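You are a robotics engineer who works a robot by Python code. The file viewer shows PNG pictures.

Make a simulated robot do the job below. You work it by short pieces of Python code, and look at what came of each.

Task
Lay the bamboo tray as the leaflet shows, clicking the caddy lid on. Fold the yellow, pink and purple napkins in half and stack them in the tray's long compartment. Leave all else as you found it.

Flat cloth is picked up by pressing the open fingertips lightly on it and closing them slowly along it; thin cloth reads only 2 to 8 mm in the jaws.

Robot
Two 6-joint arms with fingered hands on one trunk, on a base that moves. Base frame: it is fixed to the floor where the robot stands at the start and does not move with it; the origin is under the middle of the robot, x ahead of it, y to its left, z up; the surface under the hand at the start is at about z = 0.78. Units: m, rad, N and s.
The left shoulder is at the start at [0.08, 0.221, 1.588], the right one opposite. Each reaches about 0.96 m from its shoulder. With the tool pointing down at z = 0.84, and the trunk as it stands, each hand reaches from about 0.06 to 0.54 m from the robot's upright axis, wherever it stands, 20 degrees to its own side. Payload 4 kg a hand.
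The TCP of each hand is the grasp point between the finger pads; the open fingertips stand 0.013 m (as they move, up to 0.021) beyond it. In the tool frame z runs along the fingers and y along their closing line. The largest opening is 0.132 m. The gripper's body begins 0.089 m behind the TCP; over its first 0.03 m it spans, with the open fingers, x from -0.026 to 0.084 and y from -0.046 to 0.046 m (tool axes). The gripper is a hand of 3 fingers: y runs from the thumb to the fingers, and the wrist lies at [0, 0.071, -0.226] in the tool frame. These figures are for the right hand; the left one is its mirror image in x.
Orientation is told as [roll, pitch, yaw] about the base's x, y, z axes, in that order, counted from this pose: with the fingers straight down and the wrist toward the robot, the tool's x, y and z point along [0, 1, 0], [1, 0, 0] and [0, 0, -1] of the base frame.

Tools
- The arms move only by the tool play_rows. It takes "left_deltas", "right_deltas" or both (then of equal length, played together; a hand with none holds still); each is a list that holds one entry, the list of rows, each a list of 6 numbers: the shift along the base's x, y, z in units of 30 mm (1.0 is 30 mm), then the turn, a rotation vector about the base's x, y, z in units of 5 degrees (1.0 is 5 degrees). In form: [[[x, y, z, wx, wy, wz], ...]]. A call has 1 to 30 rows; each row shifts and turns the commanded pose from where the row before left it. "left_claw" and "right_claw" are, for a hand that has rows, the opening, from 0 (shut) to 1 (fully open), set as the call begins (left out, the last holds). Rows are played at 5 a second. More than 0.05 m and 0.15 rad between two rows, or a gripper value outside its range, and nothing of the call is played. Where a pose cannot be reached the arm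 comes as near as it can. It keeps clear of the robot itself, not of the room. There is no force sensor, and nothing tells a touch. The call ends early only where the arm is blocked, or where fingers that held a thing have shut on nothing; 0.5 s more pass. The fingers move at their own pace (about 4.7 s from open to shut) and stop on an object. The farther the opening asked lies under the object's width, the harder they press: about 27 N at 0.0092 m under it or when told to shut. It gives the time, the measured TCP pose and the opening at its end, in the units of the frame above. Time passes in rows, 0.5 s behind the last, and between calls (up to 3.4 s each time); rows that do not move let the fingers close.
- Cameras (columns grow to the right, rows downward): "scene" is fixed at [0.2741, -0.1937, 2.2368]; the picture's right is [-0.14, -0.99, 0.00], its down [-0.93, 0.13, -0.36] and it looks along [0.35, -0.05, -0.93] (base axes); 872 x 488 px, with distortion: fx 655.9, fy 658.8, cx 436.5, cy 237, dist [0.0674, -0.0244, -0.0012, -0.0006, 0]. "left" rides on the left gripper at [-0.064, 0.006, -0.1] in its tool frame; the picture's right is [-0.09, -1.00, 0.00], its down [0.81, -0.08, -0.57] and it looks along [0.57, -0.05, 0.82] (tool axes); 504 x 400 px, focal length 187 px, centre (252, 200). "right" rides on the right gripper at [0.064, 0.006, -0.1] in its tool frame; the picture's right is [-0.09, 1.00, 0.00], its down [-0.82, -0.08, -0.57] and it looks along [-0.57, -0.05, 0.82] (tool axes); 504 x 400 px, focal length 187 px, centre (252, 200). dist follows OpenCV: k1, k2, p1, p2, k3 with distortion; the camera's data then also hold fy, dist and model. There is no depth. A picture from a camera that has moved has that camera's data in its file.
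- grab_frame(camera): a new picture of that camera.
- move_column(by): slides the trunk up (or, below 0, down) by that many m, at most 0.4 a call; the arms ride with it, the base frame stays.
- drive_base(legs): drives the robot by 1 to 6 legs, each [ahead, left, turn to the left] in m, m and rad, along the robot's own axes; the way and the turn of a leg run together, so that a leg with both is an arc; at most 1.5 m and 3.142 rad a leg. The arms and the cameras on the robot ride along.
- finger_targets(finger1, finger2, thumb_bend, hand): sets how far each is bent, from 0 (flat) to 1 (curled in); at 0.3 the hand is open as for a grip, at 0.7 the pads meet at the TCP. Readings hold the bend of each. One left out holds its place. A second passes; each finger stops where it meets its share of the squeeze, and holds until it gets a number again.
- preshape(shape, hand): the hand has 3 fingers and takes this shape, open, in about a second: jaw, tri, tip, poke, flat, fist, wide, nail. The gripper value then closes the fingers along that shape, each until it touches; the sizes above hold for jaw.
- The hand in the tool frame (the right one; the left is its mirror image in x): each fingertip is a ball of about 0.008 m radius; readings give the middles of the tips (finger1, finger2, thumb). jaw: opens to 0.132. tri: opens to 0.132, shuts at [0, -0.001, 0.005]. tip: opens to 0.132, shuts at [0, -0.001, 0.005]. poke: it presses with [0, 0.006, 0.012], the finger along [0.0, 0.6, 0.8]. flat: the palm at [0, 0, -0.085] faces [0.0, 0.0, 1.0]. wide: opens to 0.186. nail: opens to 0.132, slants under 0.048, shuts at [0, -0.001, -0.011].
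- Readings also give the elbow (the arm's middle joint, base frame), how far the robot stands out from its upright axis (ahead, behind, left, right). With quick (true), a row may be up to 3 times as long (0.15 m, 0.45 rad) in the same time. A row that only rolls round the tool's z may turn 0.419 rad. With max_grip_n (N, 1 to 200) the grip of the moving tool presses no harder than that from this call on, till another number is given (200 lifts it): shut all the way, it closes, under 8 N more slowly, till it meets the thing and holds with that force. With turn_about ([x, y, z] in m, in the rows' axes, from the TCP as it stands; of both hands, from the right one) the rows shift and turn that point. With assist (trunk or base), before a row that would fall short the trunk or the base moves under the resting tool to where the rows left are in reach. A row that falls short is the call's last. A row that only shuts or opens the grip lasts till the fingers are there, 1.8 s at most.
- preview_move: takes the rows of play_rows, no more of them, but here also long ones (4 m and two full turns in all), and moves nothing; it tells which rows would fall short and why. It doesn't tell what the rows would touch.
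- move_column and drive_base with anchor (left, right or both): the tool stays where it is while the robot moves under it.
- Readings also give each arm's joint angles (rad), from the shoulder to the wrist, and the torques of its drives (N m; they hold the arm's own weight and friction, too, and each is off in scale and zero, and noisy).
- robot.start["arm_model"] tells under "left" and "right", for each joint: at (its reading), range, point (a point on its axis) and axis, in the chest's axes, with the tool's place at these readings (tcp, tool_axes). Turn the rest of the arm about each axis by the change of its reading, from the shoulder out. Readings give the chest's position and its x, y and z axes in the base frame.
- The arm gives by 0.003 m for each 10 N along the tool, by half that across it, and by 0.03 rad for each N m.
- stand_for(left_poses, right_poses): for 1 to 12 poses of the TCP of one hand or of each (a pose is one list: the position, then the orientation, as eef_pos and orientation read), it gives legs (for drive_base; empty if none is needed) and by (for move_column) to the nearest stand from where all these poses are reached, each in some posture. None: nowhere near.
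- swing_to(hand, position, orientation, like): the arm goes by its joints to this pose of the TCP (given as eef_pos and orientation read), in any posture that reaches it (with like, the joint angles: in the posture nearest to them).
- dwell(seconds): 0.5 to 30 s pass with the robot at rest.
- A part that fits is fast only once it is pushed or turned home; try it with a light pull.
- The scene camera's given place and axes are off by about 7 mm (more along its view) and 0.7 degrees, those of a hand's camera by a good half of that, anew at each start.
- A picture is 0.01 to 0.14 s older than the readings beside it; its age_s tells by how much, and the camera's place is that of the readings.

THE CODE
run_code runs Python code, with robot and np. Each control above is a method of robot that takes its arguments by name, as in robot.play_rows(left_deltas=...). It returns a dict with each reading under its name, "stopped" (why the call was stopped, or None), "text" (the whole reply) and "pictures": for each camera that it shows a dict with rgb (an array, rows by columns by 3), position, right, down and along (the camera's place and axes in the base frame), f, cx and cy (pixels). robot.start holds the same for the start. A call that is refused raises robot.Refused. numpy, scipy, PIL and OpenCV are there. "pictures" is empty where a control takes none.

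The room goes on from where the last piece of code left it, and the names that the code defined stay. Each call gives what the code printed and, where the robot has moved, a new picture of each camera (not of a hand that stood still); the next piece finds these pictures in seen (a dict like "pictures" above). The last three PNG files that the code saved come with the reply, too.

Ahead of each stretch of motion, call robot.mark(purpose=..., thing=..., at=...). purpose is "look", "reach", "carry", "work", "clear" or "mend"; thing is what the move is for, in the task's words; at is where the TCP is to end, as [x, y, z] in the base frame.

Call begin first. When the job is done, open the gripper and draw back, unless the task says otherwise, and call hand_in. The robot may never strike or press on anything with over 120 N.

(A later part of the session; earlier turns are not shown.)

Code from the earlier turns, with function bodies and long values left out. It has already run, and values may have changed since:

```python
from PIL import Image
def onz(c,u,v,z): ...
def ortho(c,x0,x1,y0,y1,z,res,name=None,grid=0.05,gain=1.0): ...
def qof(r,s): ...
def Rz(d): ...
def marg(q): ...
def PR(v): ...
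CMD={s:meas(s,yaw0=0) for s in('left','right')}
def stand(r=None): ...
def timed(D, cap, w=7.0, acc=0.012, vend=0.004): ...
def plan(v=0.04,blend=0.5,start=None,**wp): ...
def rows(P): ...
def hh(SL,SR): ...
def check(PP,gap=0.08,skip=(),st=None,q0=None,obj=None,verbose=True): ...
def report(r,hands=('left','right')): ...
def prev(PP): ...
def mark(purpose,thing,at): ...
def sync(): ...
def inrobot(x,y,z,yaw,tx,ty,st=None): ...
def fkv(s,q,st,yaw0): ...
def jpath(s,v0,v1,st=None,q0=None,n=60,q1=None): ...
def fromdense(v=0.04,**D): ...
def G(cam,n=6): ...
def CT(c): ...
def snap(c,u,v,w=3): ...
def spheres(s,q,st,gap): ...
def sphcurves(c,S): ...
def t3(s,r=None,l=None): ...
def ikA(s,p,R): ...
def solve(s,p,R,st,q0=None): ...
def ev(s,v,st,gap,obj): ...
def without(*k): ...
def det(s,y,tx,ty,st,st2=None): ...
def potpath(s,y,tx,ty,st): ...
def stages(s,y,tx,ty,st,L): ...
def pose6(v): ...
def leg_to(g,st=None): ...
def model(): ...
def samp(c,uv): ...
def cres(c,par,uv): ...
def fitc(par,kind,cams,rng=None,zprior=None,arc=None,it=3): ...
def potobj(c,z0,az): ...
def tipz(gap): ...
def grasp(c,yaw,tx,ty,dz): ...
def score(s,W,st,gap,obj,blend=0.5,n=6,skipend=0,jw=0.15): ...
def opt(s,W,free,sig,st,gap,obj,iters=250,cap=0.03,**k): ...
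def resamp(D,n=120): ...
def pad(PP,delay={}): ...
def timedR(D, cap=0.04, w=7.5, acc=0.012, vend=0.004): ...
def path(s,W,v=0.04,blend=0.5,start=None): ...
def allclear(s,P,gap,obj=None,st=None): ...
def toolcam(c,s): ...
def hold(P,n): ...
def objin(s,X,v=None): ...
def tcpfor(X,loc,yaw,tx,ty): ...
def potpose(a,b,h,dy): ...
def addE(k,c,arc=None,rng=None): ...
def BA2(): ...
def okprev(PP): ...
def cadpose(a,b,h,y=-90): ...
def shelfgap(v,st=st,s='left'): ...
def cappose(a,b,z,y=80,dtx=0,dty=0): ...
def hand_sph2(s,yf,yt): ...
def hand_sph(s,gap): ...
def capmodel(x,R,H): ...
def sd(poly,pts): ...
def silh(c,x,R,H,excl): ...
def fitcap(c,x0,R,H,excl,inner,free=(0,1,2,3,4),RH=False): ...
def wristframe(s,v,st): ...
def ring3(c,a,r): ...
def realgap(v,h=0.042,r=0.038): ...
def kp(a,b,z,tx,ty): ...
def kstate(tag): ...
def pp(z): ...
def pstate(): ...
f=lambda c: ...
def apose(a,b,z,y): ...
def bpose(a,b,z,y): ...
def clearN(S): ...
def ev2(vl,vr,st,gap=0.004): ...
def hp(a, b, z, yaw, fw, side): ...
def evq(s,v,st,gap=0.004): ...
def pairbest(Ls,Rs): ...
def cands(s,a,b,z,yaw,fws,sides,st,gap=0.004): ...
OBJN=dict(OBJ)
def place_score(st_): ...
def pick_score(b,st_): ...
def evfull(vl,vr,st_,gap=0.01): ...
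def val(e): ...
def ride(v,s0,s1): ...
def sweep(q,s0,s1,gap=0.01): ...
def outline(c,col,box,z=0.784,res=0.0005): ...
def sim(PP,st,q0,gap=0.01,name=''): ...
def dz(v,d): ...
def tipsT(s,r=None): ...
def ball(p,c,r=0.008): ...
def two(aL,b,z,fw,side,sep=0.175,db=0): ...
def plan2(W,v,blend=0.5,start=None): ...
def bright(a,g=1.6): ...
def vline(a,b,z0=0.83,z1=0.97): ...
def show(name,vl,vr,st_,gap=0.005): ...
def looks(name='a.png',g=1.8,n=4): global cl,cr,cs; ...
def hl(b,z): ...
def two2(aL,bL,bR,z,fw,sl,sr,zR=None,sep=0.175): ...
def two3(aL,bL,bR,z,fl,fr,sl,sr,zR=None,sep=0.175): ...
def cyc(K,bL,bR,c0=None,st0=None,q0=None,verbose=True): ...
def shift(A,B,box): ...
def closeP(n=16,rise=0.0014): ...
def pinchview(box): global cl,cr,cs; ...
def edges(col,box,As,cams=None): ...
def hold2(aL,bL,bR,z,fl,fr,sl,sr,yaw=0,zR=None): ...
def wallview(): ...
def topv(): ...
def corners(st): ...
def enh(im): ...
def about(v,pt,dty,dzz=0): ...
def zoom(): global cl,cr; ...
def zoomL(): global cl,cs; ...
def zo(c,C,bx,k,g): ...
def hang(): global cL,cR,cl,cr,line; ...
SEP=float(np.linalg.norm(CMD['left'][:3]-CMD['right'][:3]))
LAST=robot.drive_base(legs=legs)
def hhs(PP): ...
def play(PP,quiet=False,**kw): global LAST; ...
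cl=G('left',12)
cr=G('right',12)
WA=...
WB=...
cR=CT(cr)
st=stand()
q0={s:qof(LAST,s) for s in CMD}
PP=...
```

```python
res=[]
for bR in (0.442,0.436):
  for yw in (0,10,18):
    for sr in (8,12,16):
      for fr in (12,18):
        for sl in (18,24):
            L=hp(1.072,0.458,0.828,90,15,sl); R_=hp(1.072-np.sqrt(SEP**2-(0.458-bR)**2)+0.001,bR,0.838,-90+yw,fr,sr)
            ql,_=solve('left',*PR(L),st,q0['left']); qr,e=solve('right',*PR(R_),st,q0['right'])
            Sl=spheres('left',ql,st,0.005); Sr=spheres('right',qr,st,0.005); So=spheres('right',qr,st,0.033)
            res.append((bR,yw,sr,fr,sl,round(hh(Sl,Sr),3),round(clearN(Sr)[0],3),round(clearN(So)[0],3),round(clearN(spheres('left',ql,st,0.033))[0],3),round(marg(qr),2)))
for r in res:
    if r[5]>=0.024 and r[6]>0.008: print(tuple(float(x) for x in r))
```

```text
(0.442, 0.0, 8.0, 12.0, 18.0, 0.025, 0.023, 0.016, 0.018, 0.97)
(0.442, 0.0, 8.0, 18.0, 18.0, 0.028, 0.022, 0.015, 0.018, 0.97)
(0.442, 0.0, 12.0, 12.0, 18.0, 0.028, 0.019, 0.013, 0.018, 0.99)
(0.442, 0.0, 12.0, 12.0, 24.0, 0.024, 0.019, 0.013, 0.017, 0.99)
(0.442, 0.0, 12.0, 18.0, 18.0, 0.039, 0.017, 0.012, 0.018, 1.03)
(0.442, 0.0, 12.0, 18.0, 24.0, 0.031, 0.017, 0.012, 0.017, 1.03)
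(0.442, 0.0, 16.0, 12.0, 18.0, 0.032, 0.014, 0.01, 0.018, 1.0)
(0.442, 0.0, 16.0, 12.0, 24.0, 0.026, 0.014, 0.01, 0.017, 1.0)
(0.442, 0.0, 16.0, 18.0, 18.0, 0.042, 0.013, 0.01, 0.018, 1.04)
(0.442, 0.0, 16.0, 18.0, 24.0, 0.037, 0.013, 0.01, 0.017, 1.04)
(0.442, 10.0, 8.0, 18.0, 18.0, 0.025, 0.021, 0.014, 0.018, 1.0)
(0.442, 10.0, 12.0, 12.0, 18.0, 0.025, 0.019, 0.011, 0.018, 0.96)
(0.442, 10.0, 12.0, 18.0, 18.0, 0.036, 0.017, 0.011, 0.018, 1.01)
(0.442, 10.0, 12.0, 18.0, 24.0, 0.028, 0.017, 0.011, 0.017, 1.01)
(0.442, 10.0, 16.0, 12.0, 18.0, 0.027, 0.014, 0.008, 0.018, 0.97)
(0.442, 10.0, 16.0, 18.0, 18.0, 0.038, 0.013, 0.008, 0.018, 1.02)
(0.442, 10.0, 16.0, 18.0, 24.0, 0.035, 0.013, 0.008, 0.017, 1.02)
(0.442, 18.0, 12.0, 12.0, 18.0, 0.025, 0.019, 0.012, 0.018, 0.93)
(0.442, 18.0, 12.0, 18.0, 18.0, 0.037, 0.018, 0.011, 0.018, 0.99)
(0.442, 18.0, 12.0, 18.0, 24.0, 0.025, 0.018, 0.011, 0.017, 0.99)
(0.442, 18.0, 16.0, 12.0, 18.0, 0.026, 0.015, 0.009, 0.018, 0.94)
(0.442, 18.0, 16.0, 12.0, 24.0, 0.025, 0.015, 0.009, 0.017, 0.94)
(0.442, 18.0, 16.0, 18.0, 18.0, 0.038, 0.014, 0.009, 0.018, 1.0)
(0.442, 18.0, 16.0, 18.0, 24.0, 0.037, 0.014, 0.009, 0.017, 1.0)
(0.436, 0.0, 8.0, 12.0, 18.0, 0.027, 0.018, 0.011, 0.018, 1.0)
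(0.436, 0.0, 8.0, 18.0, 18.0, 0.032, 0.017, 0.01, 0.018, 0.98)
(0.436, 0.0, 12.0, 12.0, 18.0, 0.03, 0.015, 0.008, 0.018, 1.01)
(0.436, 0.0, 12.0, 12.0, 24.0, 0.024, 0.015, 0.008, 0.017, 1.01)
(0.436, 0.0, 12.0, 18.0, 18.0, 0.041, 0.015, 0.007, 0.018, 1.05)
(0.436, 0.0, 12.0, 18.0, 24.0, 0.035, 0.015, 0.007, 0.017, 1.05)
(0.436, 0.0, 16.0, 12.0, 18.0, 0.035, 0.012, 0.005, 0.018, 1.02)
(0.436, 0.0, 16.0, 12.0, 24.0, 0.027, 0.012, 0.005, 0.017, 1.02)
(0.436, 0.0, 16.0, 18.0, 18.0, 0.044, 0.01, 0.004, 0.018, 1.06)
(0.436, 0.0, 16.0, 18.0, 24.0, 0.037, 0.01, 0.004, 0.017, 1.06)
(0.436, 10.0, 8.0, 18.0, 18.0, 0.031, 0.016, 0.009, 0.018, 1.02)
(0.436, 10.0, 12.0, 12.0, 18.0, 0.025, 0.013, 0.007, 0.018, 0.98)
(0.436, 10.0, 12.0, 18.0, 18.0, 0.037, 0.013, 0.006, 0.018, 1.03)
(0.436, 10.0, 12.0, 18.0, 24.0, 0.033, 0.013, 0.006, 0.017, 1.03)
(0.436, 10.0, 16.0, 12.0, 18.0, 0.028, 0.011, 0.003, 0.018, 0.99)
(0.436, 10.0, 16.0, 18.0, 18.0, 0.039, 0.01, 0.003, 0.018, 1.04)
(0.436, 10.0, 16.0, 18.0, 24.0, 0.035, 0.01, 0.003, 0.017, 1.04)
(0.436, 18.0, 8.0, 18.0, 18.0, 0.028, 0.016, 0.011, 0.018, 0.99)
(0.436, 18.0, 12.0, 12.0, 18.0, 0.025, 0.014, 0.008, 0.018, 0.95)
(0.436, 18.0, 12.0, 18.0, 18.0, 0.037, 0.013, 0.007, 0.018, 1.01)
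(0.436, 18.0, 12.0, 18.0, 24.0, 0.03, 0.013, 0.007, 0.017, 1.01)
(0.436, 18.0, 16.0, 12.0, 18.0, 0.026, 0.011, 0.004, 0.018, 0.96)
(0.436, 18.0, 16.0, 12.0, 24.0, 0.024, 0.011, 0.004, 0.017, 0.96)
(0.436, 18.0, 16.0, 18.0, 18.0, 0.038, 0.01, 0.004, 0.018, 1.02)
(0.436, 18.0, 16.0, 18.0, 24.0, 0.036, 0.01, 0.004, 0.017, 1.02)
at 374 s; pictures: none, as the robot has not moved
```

```python
L=hp(1.072,0.457,0.826,90,15,17); R_=hp(1.072-np.sqrt(SEP**2-0.02**2)+0.001,0.437,0.836,-81,18,9)
Lm=hp(1.072,0.459,0.828,90,15,22); Rm_=hp(1.072-np.sqrt(SEP**2-0.009**2),0.45,0.836,-86,17.5,15)
PP=plan2([(Lm,Rm_),(L,R_)],[0.005,0.005]); sim(PP,st,q0,0.005); print(hhs(PP))
for s in PP: allclear(s,PP[s],0.005,obj=OBJN)
assert okprev(PP)
mark('carry','purple napkin',R_)
play(PP); looks(g=2.2); topv()
```

```text
rows 20 l clr 0.017 back@0 jm 0.83 err 0.0001 dq 0.02 | r clr 0.015 r1@20 jm 0.95 err 0.0001 dq 0.02 hh 0.035@3
[0.035 0.035 0.035 0.035 0.035 0.035 0.035 0.035 0.035 0.035 0.035 0.035 0.036 0.036 0.036 0.036 0.036 0.036 0.036 0.036 0.036]
left rows 20 jmarg 0.83 {'back': 0.017, 'tray': 0.021, 'top': 0.028, 'lid': 0.038, 'strainer': 0.043, 'collar': 0.046, 'pot': 0.046, 'pot3': 0.046, 'pot2': 0.048}
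right rows 20 jmarg 0.95 {'r1': 0.014, 'tray': 0.021, 'top': 0.032}
left T [  1.072    0.4569   0.826   90.184  -15.3633 -16.8237] d [-0.     -0.0001 -0.      0.184  -0.3633  0.1763] gap 0.0024 q [ 0.02  0.46  0.87  0.47 -1.18  1.22]
right T [  0.8898   0.4361   0.8355 -81.0101  19.5274   5.9009] d [-0.0003 -0.0009 -0.0005 -0.0101  0.3411 -0.1725] gap 0.0024 q [-0.79  0.32  1.06  0.63 -0.69  1.81]
t 378.4 stopped None stand [0.427 0.175 4.731 1.489]
at 378 s; pictures: scene, right, left, a.png, c.png
```

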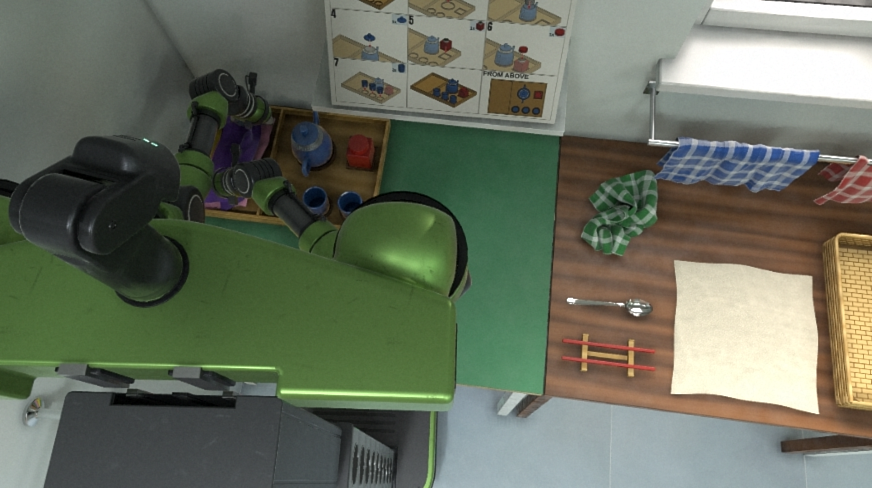

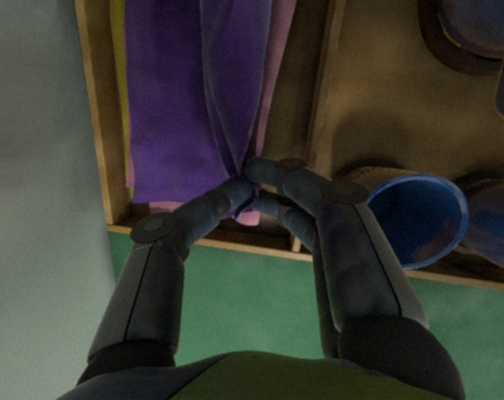

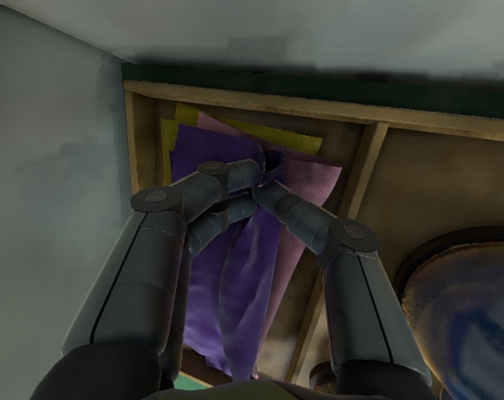

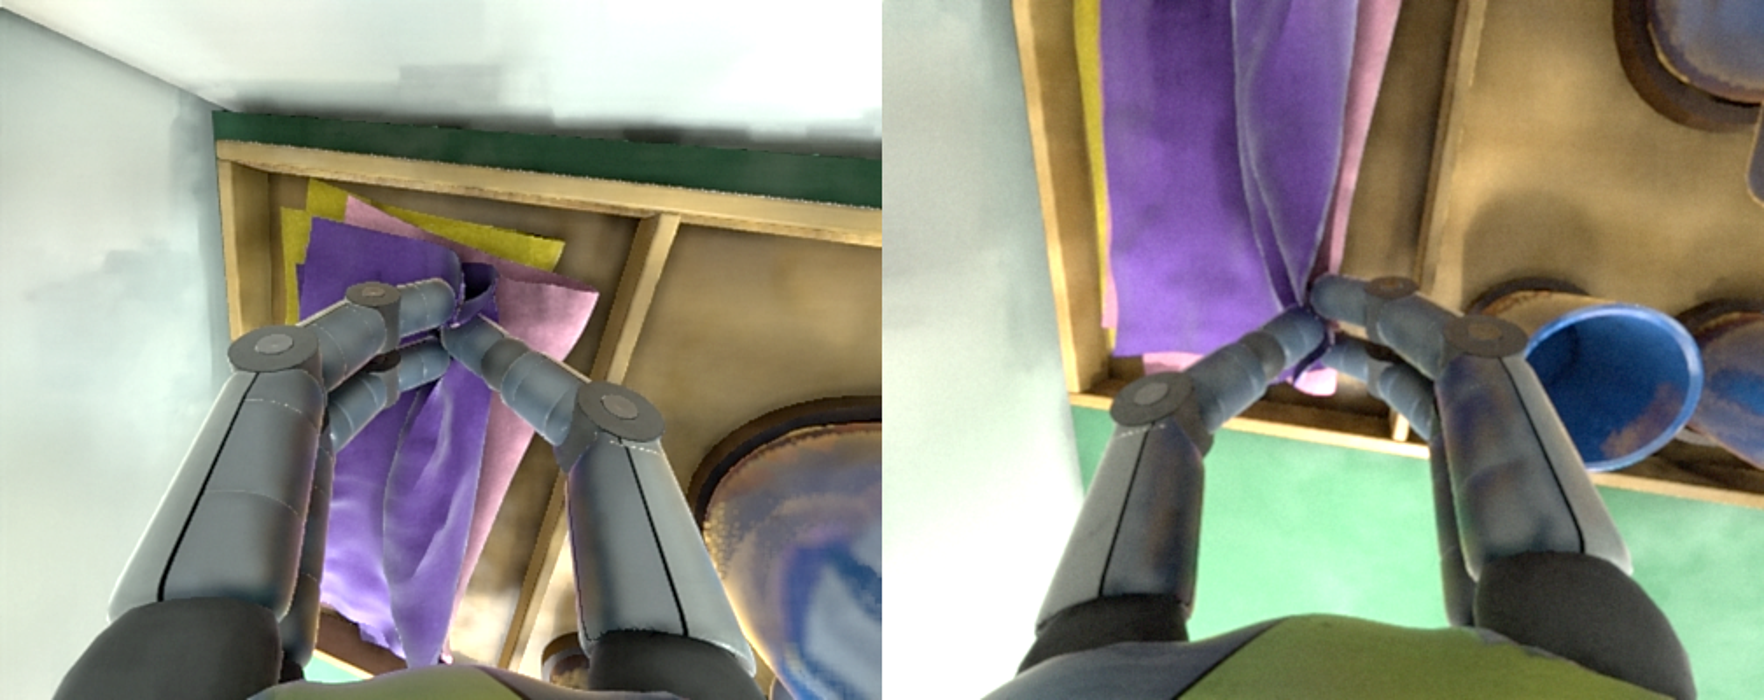

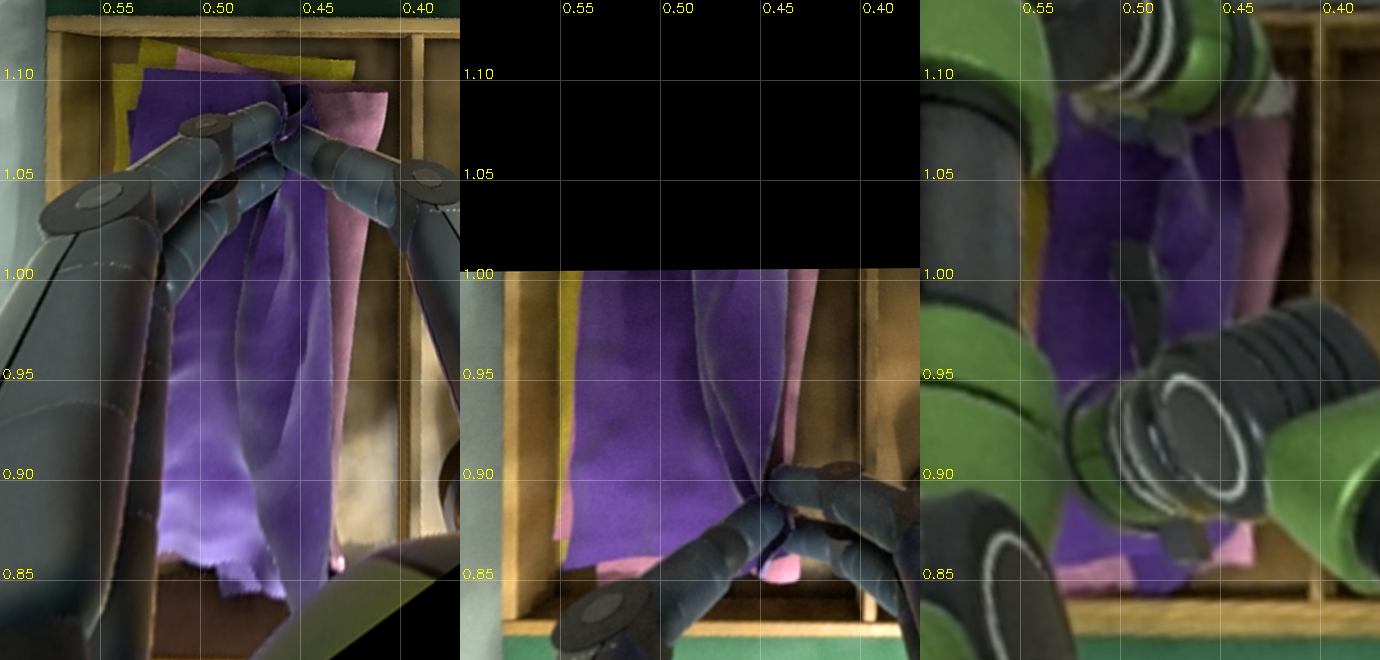

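```python
cl=G('left',16); cr=G('right',16); cs=G('scene',24)
a=enh(np.array(Image.fromarray(bright(cl['rgb'][310:400,170:290],2.2)).resize((880,660),Image.BICUBIC)))
b=enh(np.array(Image.fromarray(bright(cr['rgb'][150:260,110:290],2.4)).resize((1080,660),Image.BICUBIC)))
Image.fromarray(np.hstack([a,b])).save('a.png')
ortho(CT(cs),0.82,0.92,0.40,0.58,0.80,0.00015,name='c.png',grid=0.02,gain=2.0);
```

```text
at 378 s; pictures: a.png, c.png
```

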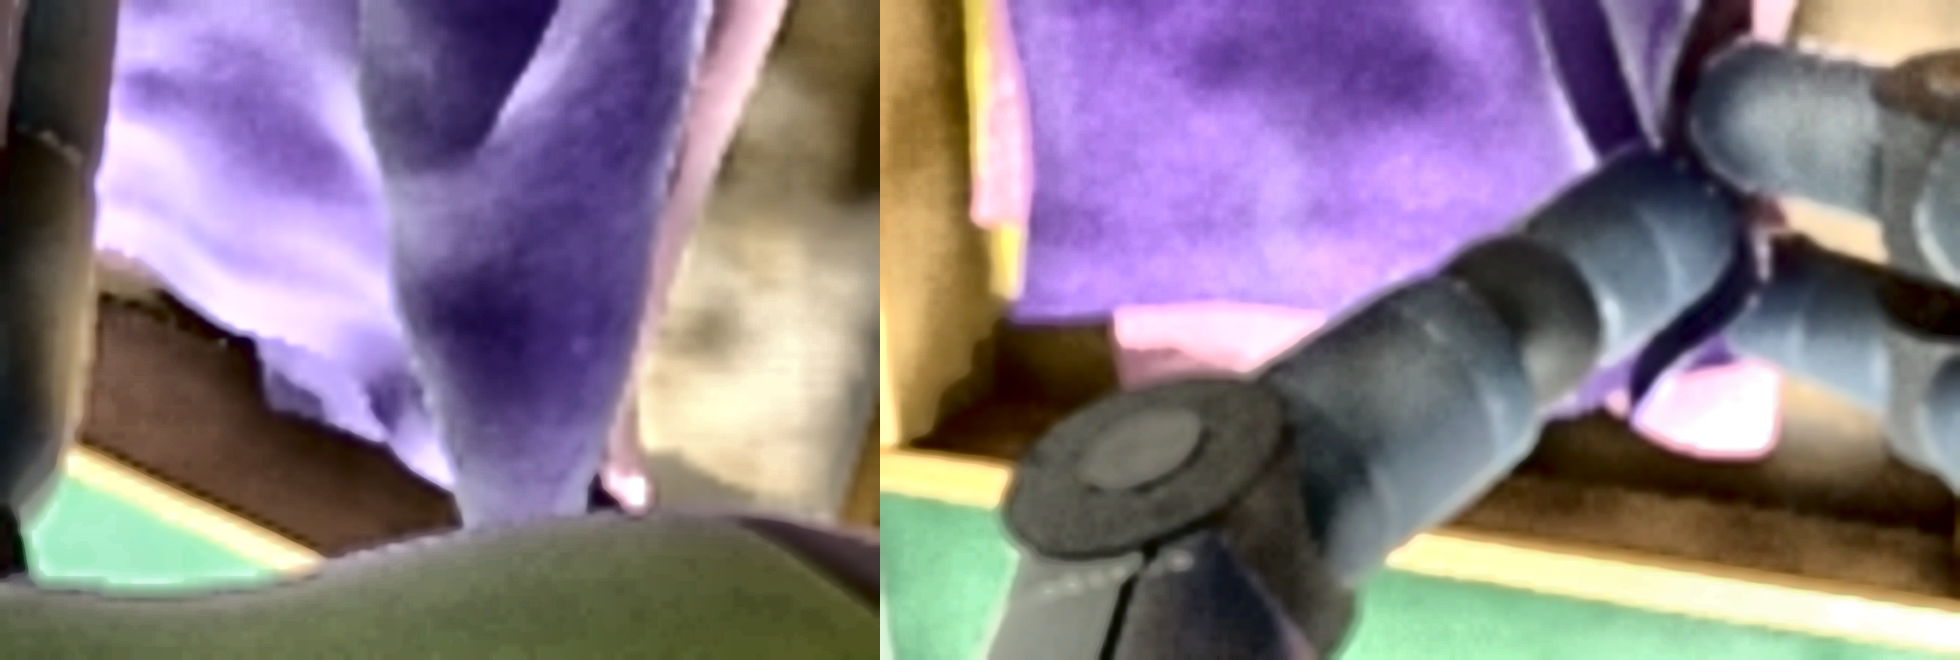

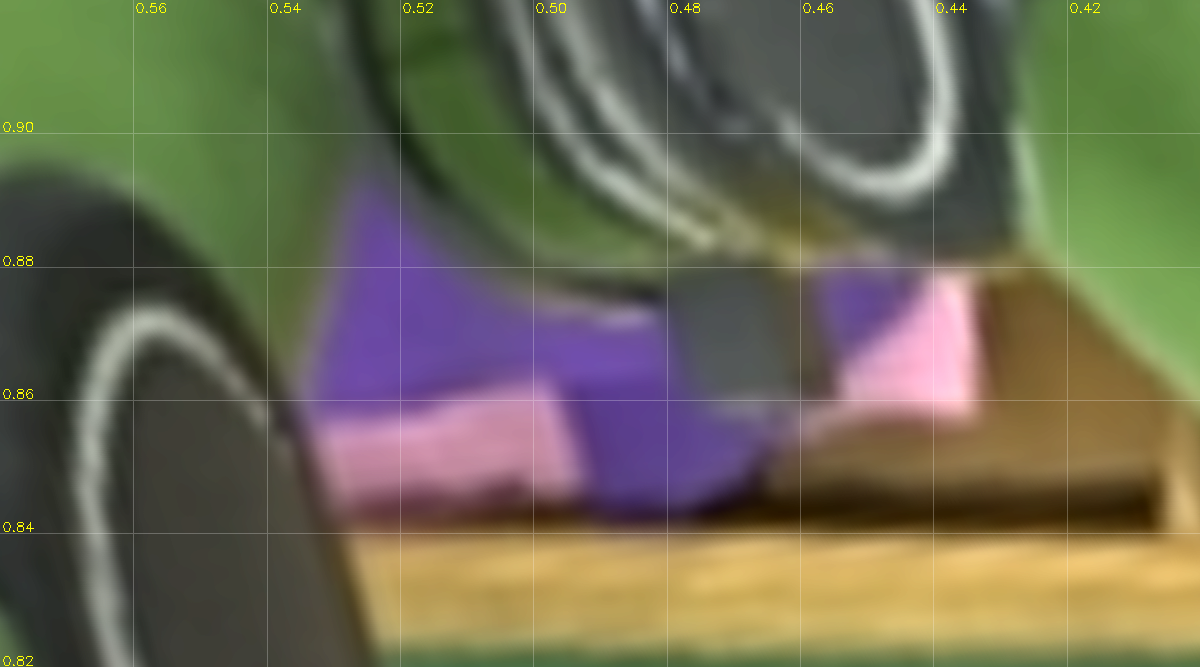

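```python
st=stand(); q0={s:qof(LAST,s) for s in CMD}
def near(bR,z,yaw,fr,sr,L): return hp(L[0]-np.sqrt((SEP-0.001)**2-(L[1]-bR)**2),bR,z,yaw,fr,sr)
L1=hp(1.073,0.458,0.826,90,15,20); L2=hp(1.074,0.459,0.826,90,15,22)
W=[(L1,near(0.46,0.833,-88,18,17,L1)),(L2,near(0.478,0.828,-94,17,22,L2))]
PP=plan2(W,[0.007,0.007]); sim(PP,st,q0,0.005); print(hhs(PP))
for s in PP: allclear(s,PP[s],0.005,obj=OBJN)
assert okprev(PP)
mark('mend','purple napkin',W[-1][1])
play(PP); looks(g=2.2,n=8); topv()
```

```text
rows 19 l clr 0.015 back@19 jm 0.82 err 0.0000 dq 0.01 | r clr 0.015 r1@0 jm 0.83 err 0.0002 dq 0.05 hh 0.036@3
[0.036 0.036 0.036 0.036 0.036 0.036 0.036 0.036 0.036 0.036 0.036 0.036 0.037 0.037 0.037 0.037 0.037 0.037 0.038 0.038]
left rows 19 jmarg 0.82 {'back': 0.016, 'tray': 0.02, 'top': 0.027, 'pot': 0.048, 'lid': 0.049}
right rows 19 jmarg 0.83 {'r1': 0.014, 'tray': 0.019, 'top': 0.026}
left T [  1.0733   0.4588   0.826   89.9366 -14.961  -21.5728] d [-0.0007 -0.0002 -0.     -0.0634  0.039   0.4272] gap 0.0024 q [-0.01  0.47  0.86  0.38 -1.15  1.28]
right T [  0.8914   0.4771   0.8278 -93.8804  15.7735  23.1145] d [-0.0006 -0.0009 -0.0002  0.1196  0.3496 -0.0178] gap 0.0024 q [-0.8   0.35  0.88  1.24 -0.41  1.44]
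t 382.9 stopped None stand [0.427 0.175 4.731 1.489]
at 383 s; pictures: scene, right, left, a.png, c.png
```

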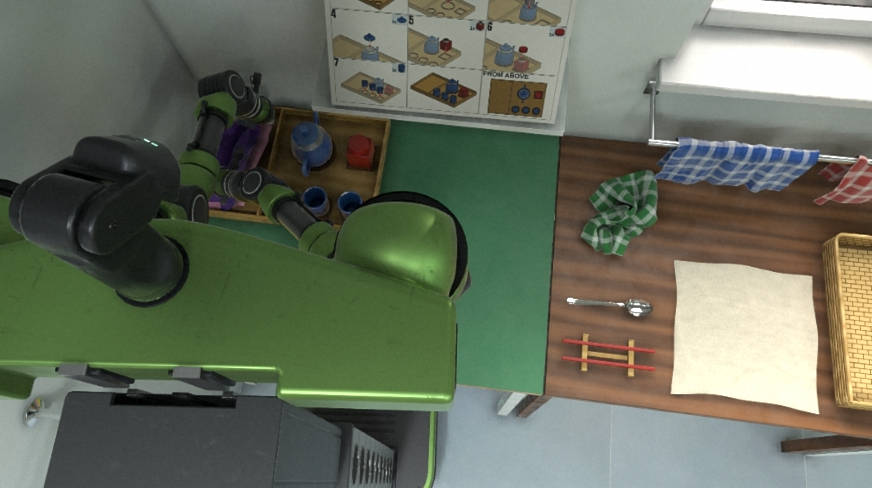

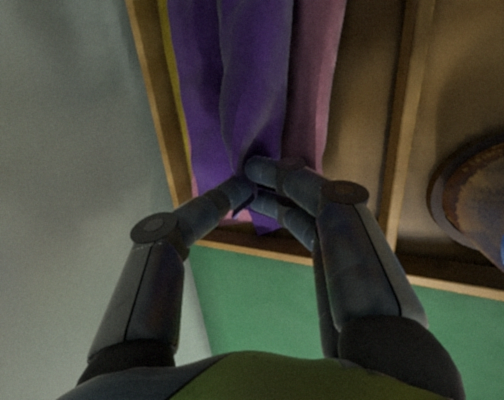

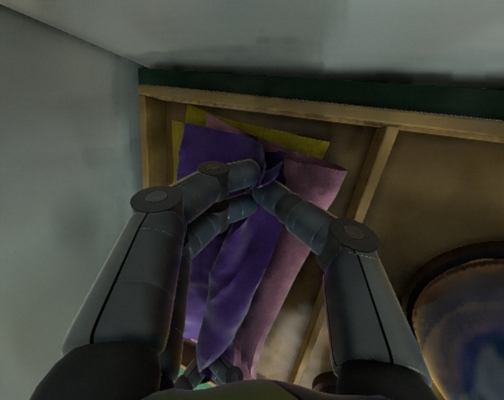

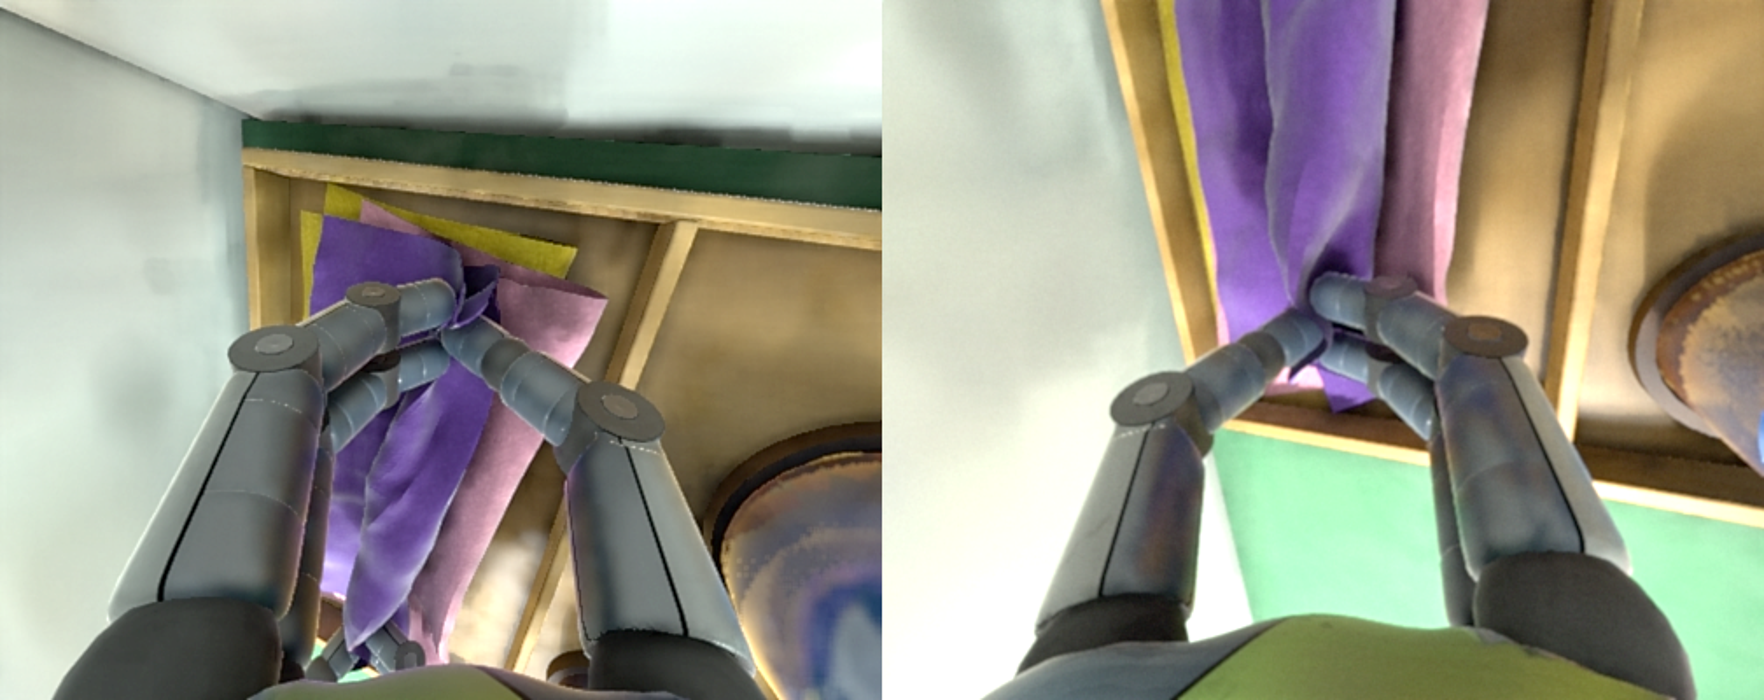

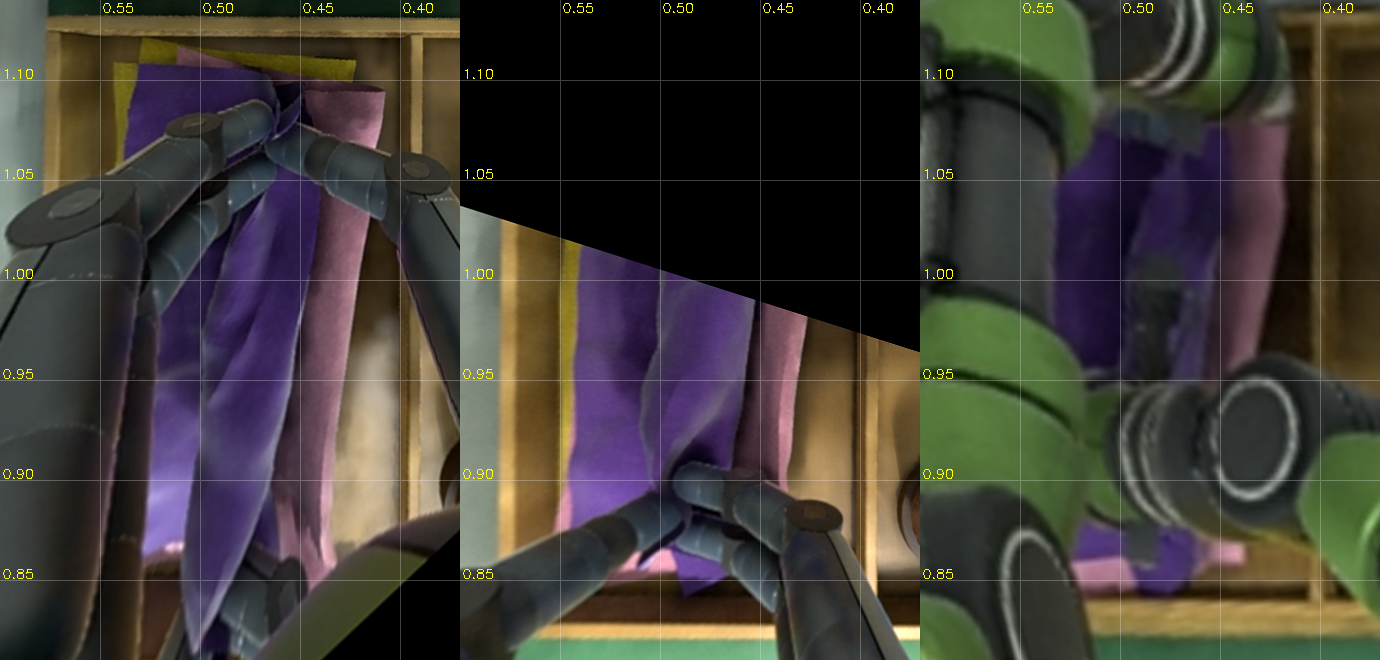

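```python
st=stand(); q0={s:qof(LAST,s) for s in CMD}
A=1.077
WU=[hold2(1.075,0.475,0.483,0.865,15,18,32,27,zR=0.868),hold2(A,0.515,0.515,0.915,16,20,46,38),hold2(A,0.556,0.553,0.936,17,22,58,48),
    hold2(A,0.571,0.567,0.928,17,22,61,50),hold2(A,0.571,0.565,0.893,17,22,61,47,zR=0.880),hold2(A,0.553,0.552,0.888,17,22,60,45,zR=0.872),hold2(A,0.528,0.531,0.883,17,21,56,41,zR=0.864)]
PP=plan2(WU,[0.016,0.02,0.018,0.01,0.01,0.007,0.007],blend=0.35); q=sim(PP,st,q0,0.005); print(hhs(PP))
for s in PP: allclear(s,PP[s],0.005,obj=OBJN)
print(okprev(PP))
```

```text
rows 25 l clr 0.008 leftwall@16 jm 0.73 err 0.0002 dq 0.06 | r clr 0.013 leftwall@15 jm 0.36 err 0.0002 dq 0.12 hh 0.033@9
[0.038 0.038 0.039 0.039 0.039 0.04  0.039 0.036 0.034 0.033 0.034 0.034 0.034 0.036 0.04  0.043 0.043 0.043 0.044 0.045 0.046 0.047 0.047 0.047 0.048 0.048]
left rows 25 jmarg 0.73 {'leftwall': 0.008, 'back': 0.012, 'tray': 0.02, 'top': 0.027, 'pot': 0.048, 'lid': 0.049}
right rows 25 jmarg 0.36 {'leftwall': 0.013, 'tray': 0.019, 'top': 0.026, 'r1': 0.032}
True
at 383 s; pictures: scene
```

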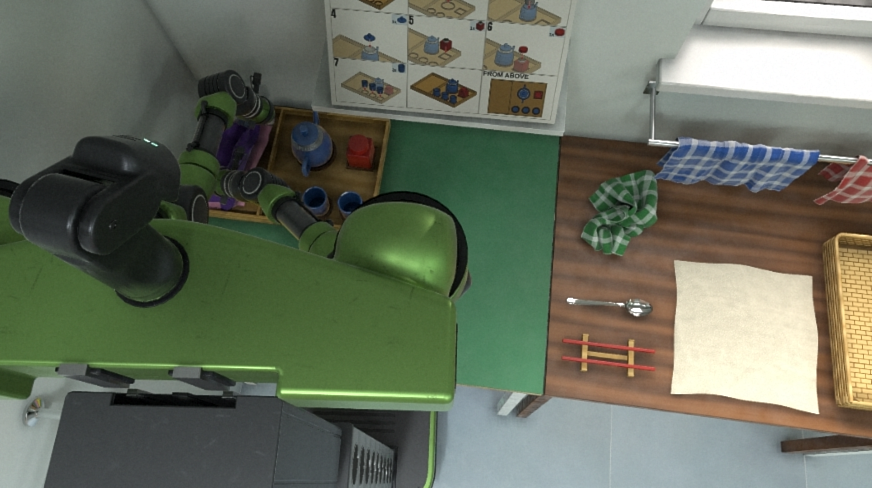

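```python
WU=[hold2(1.075,0.475,0.483,0.868,15,18,32,27,zR=0.872),hold2(A,0.51,0.51,0.925,16,21,45,38),hold2(A,0.553,0.55,0.944,17,23,58,48),
    hold2(A,0.571,0.567,0.934,17,23,61,50),hold2(A,0.571,0.565,0.893,17,24,61,47,zR=0.882),hold2(A,0.553,0.552,0.888,17,24,60,45,zR=0.874),hold2(A,0.528,0.531,0.883,17,23,56,41,zR=0.866)]
PP=plan2(WU,[0.016,0.02,0.016,0.009,0.009,0.007,0.007],blend=0.35); q=sim(PP,st,q0,0.005); print(hhs(PP).min())
assert len(PP['left'])<=31 and okprev(PP)
mark('mend','purple napkin',WU[-1][0])
play(PP); looks(g=2.2,n=6); wallview()
```

```text
rows 27 l clr 0.008 leftwall@18 jm 0.69 err 0.0002 dq 0.06 | r clr 0.013 leftwall@17 jm 0.40 err 0.0002 dq 0.11 hh 0.032@10
0.032
left T [  1.076    0.5279   0.883   90.2399 -17.1802 -55.9323] d [-0.001  -0.0001 -0.      0.2399 -0.1802  0.0677] gap 0.0024 q [-0.12  0.45  0.91 -0.31 -1.1   1.62]
right T [  0.8928   0.5304   0.8657 -89.976   23.3538  40.8722] d [-0.0002 -0.0006 -0.0003  0.024   0.3538 -0.1278] gap 0.0024 q [-0.81  0.41  0.7   2.14 -0.57  0.49]
t 388.7 stopped None stand [0.427 0.174 4.731 1.489]
at 389 s; pictures: scene, right, left, a.png, c.png
```

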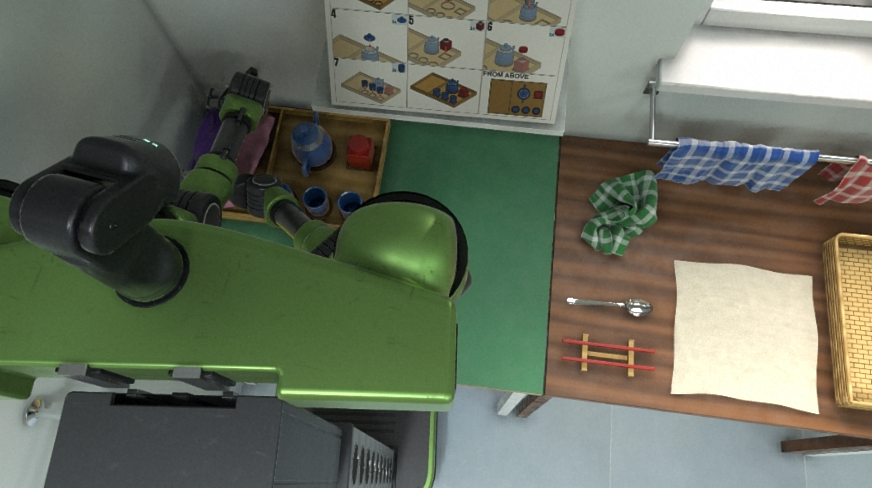

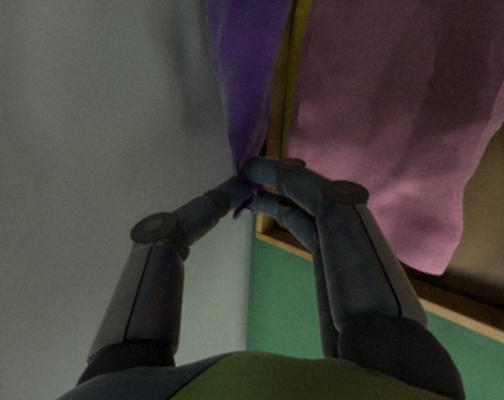

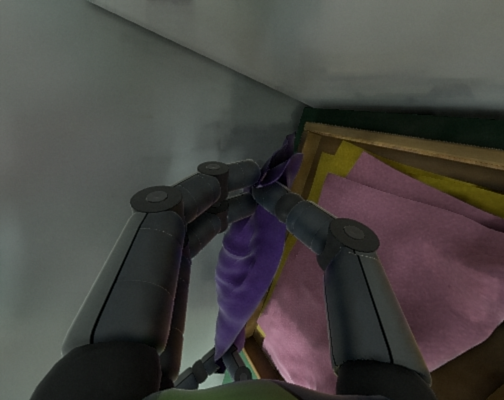

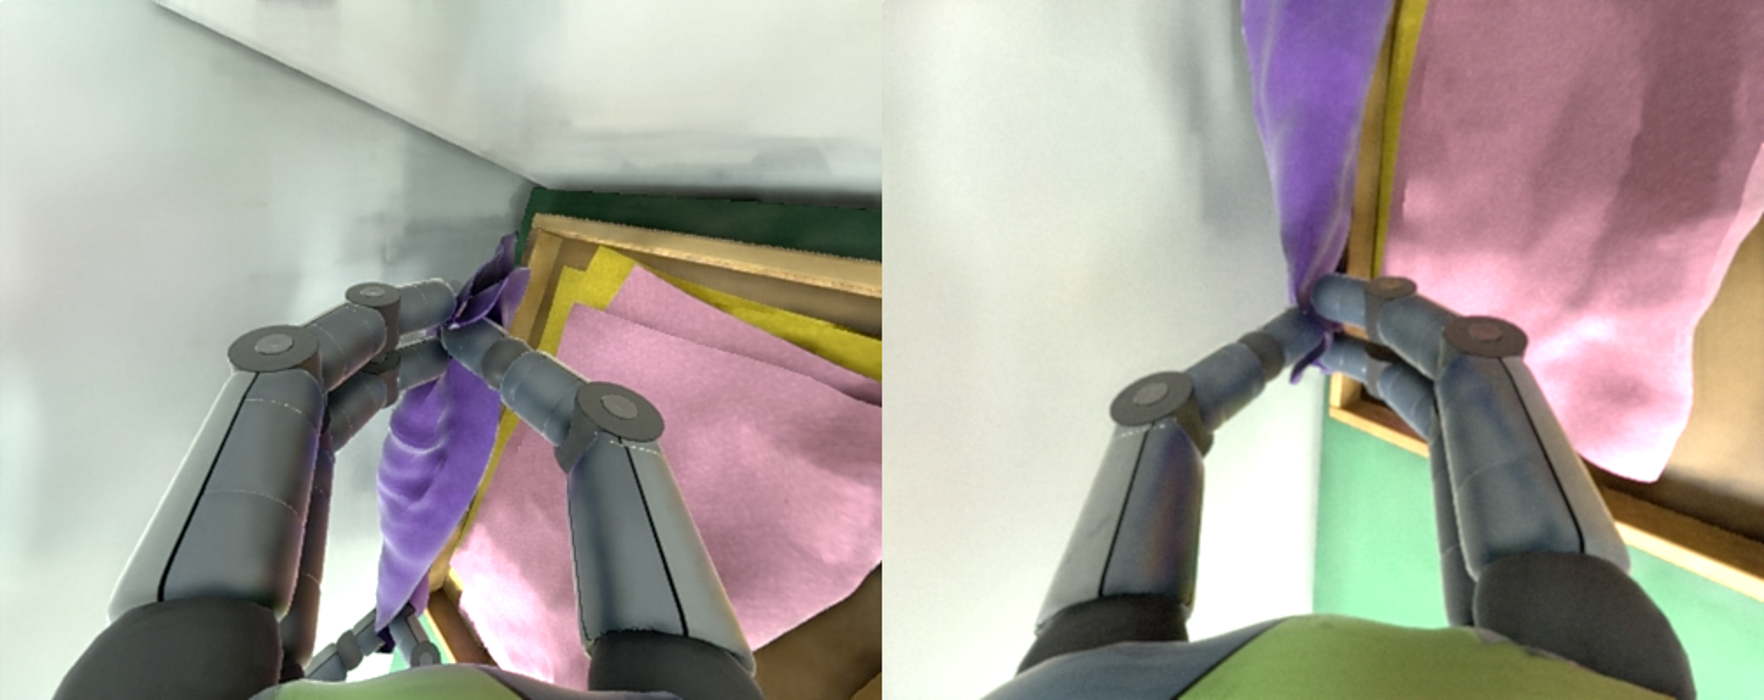

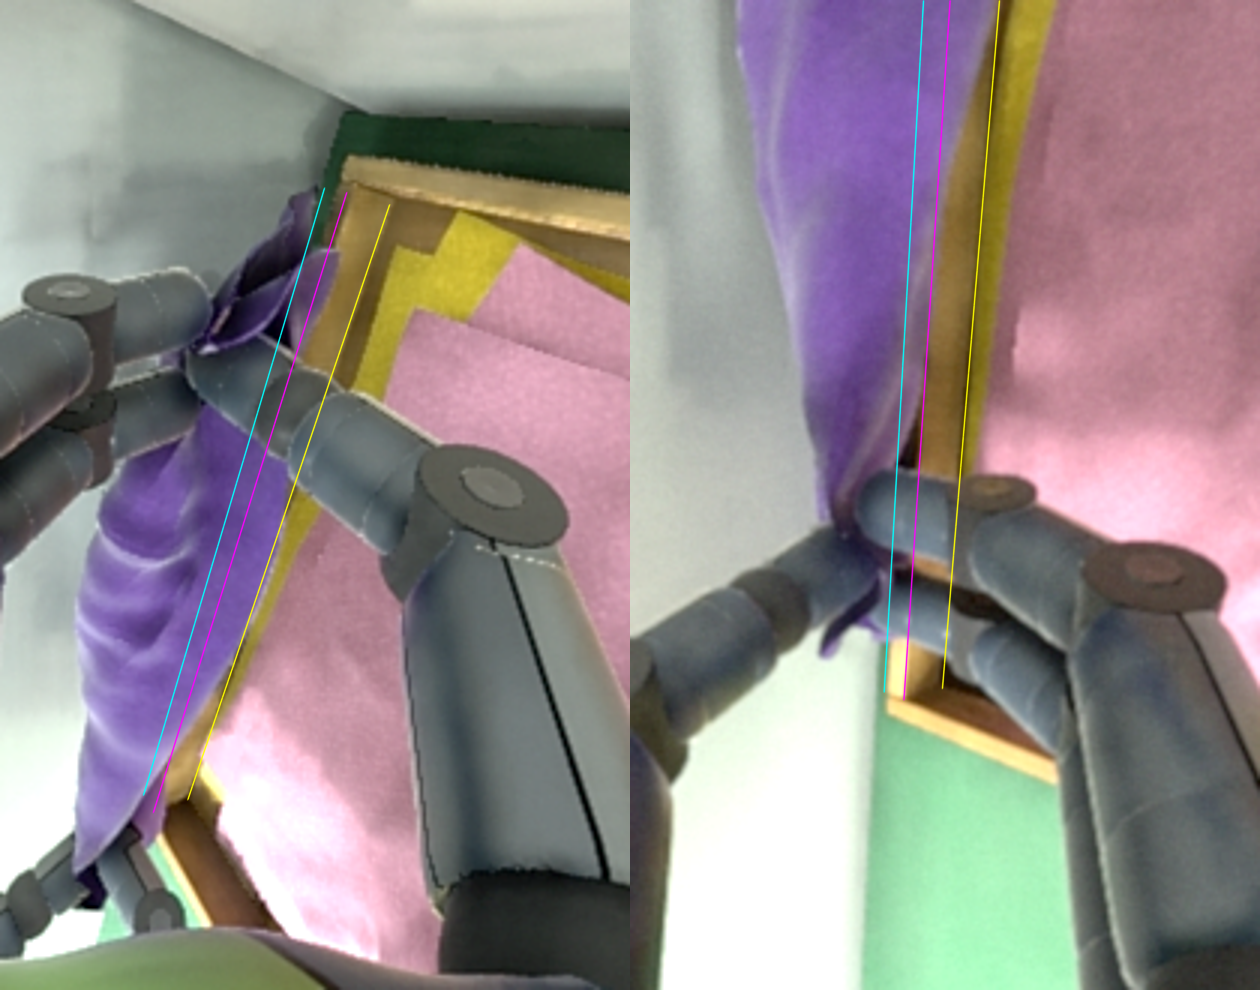

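```python
st=stand(); q0={s:qof(LAST,s) for s in CMD}
WB=[hold2(A,0.502,0.513,0.866,16,20,48,35,zR=0.852),hold2(A,0.478,0.495,0.846,15,18,38,28,zR=0.840),hold2(A,0.461,0.48,0.828,15,17,27,22,zR=0.831)]
PP=plan2(WB,[0.01,0.009,0.007]); sim(PP,st,q0,0.005); print(hhs(PP).min())
for s in PP: allclear(s,PP[s],0.005,obj=OBJN)
assert okprev(PP)
mark('carry','purple napkin',WB[-1][0])
play(PP); looks(g=2.2,n=8); topv()
```

```text
rows 21 l clr 0.012 back@12 jm 0.80 err 0.0001 dq 0.03 | r clr 0.036 r1@21 jm 0.65 err 0.0002 dq 0.06 hh 0.039@21
0.039
left rows 21 jmarg 0.80 {'back': 0.012, 'tray': 0.022, 'top': 0.029, 'lid': 0.044, 'strainer': 0.048, 'pot': 0.049}
right rows 21 jmarg 0.65 {'tray': 0.022, 'top': 0.029, 'r1': 0.035, 'leftwall': 0.048}
left T [  1.0759   0.4607   0.8282  89.9738 -15.0854 -26.8085] d [-0.0011 -0.0003  0.0002 -0.0262 -0.0854  0.1915] gap 0.0024 q [-0.04  0.48  0.86  0.27 -1.11  1.35]
right T [  0.8935   0.4789   0.8303 -89.9626  17.11    22.0617] d [-0.0005 -0.0011 -0.0007  0.0374  0.11    0.0617] gap 0.0024 q [-0.79  0.36  0.87  1.22 -0.47  1.4 ]
t 393.4 stopped None stand [0.427 0.175 4.731 1.489]
at 393 s; pictures: scene, right, left, a.png, c.png
```

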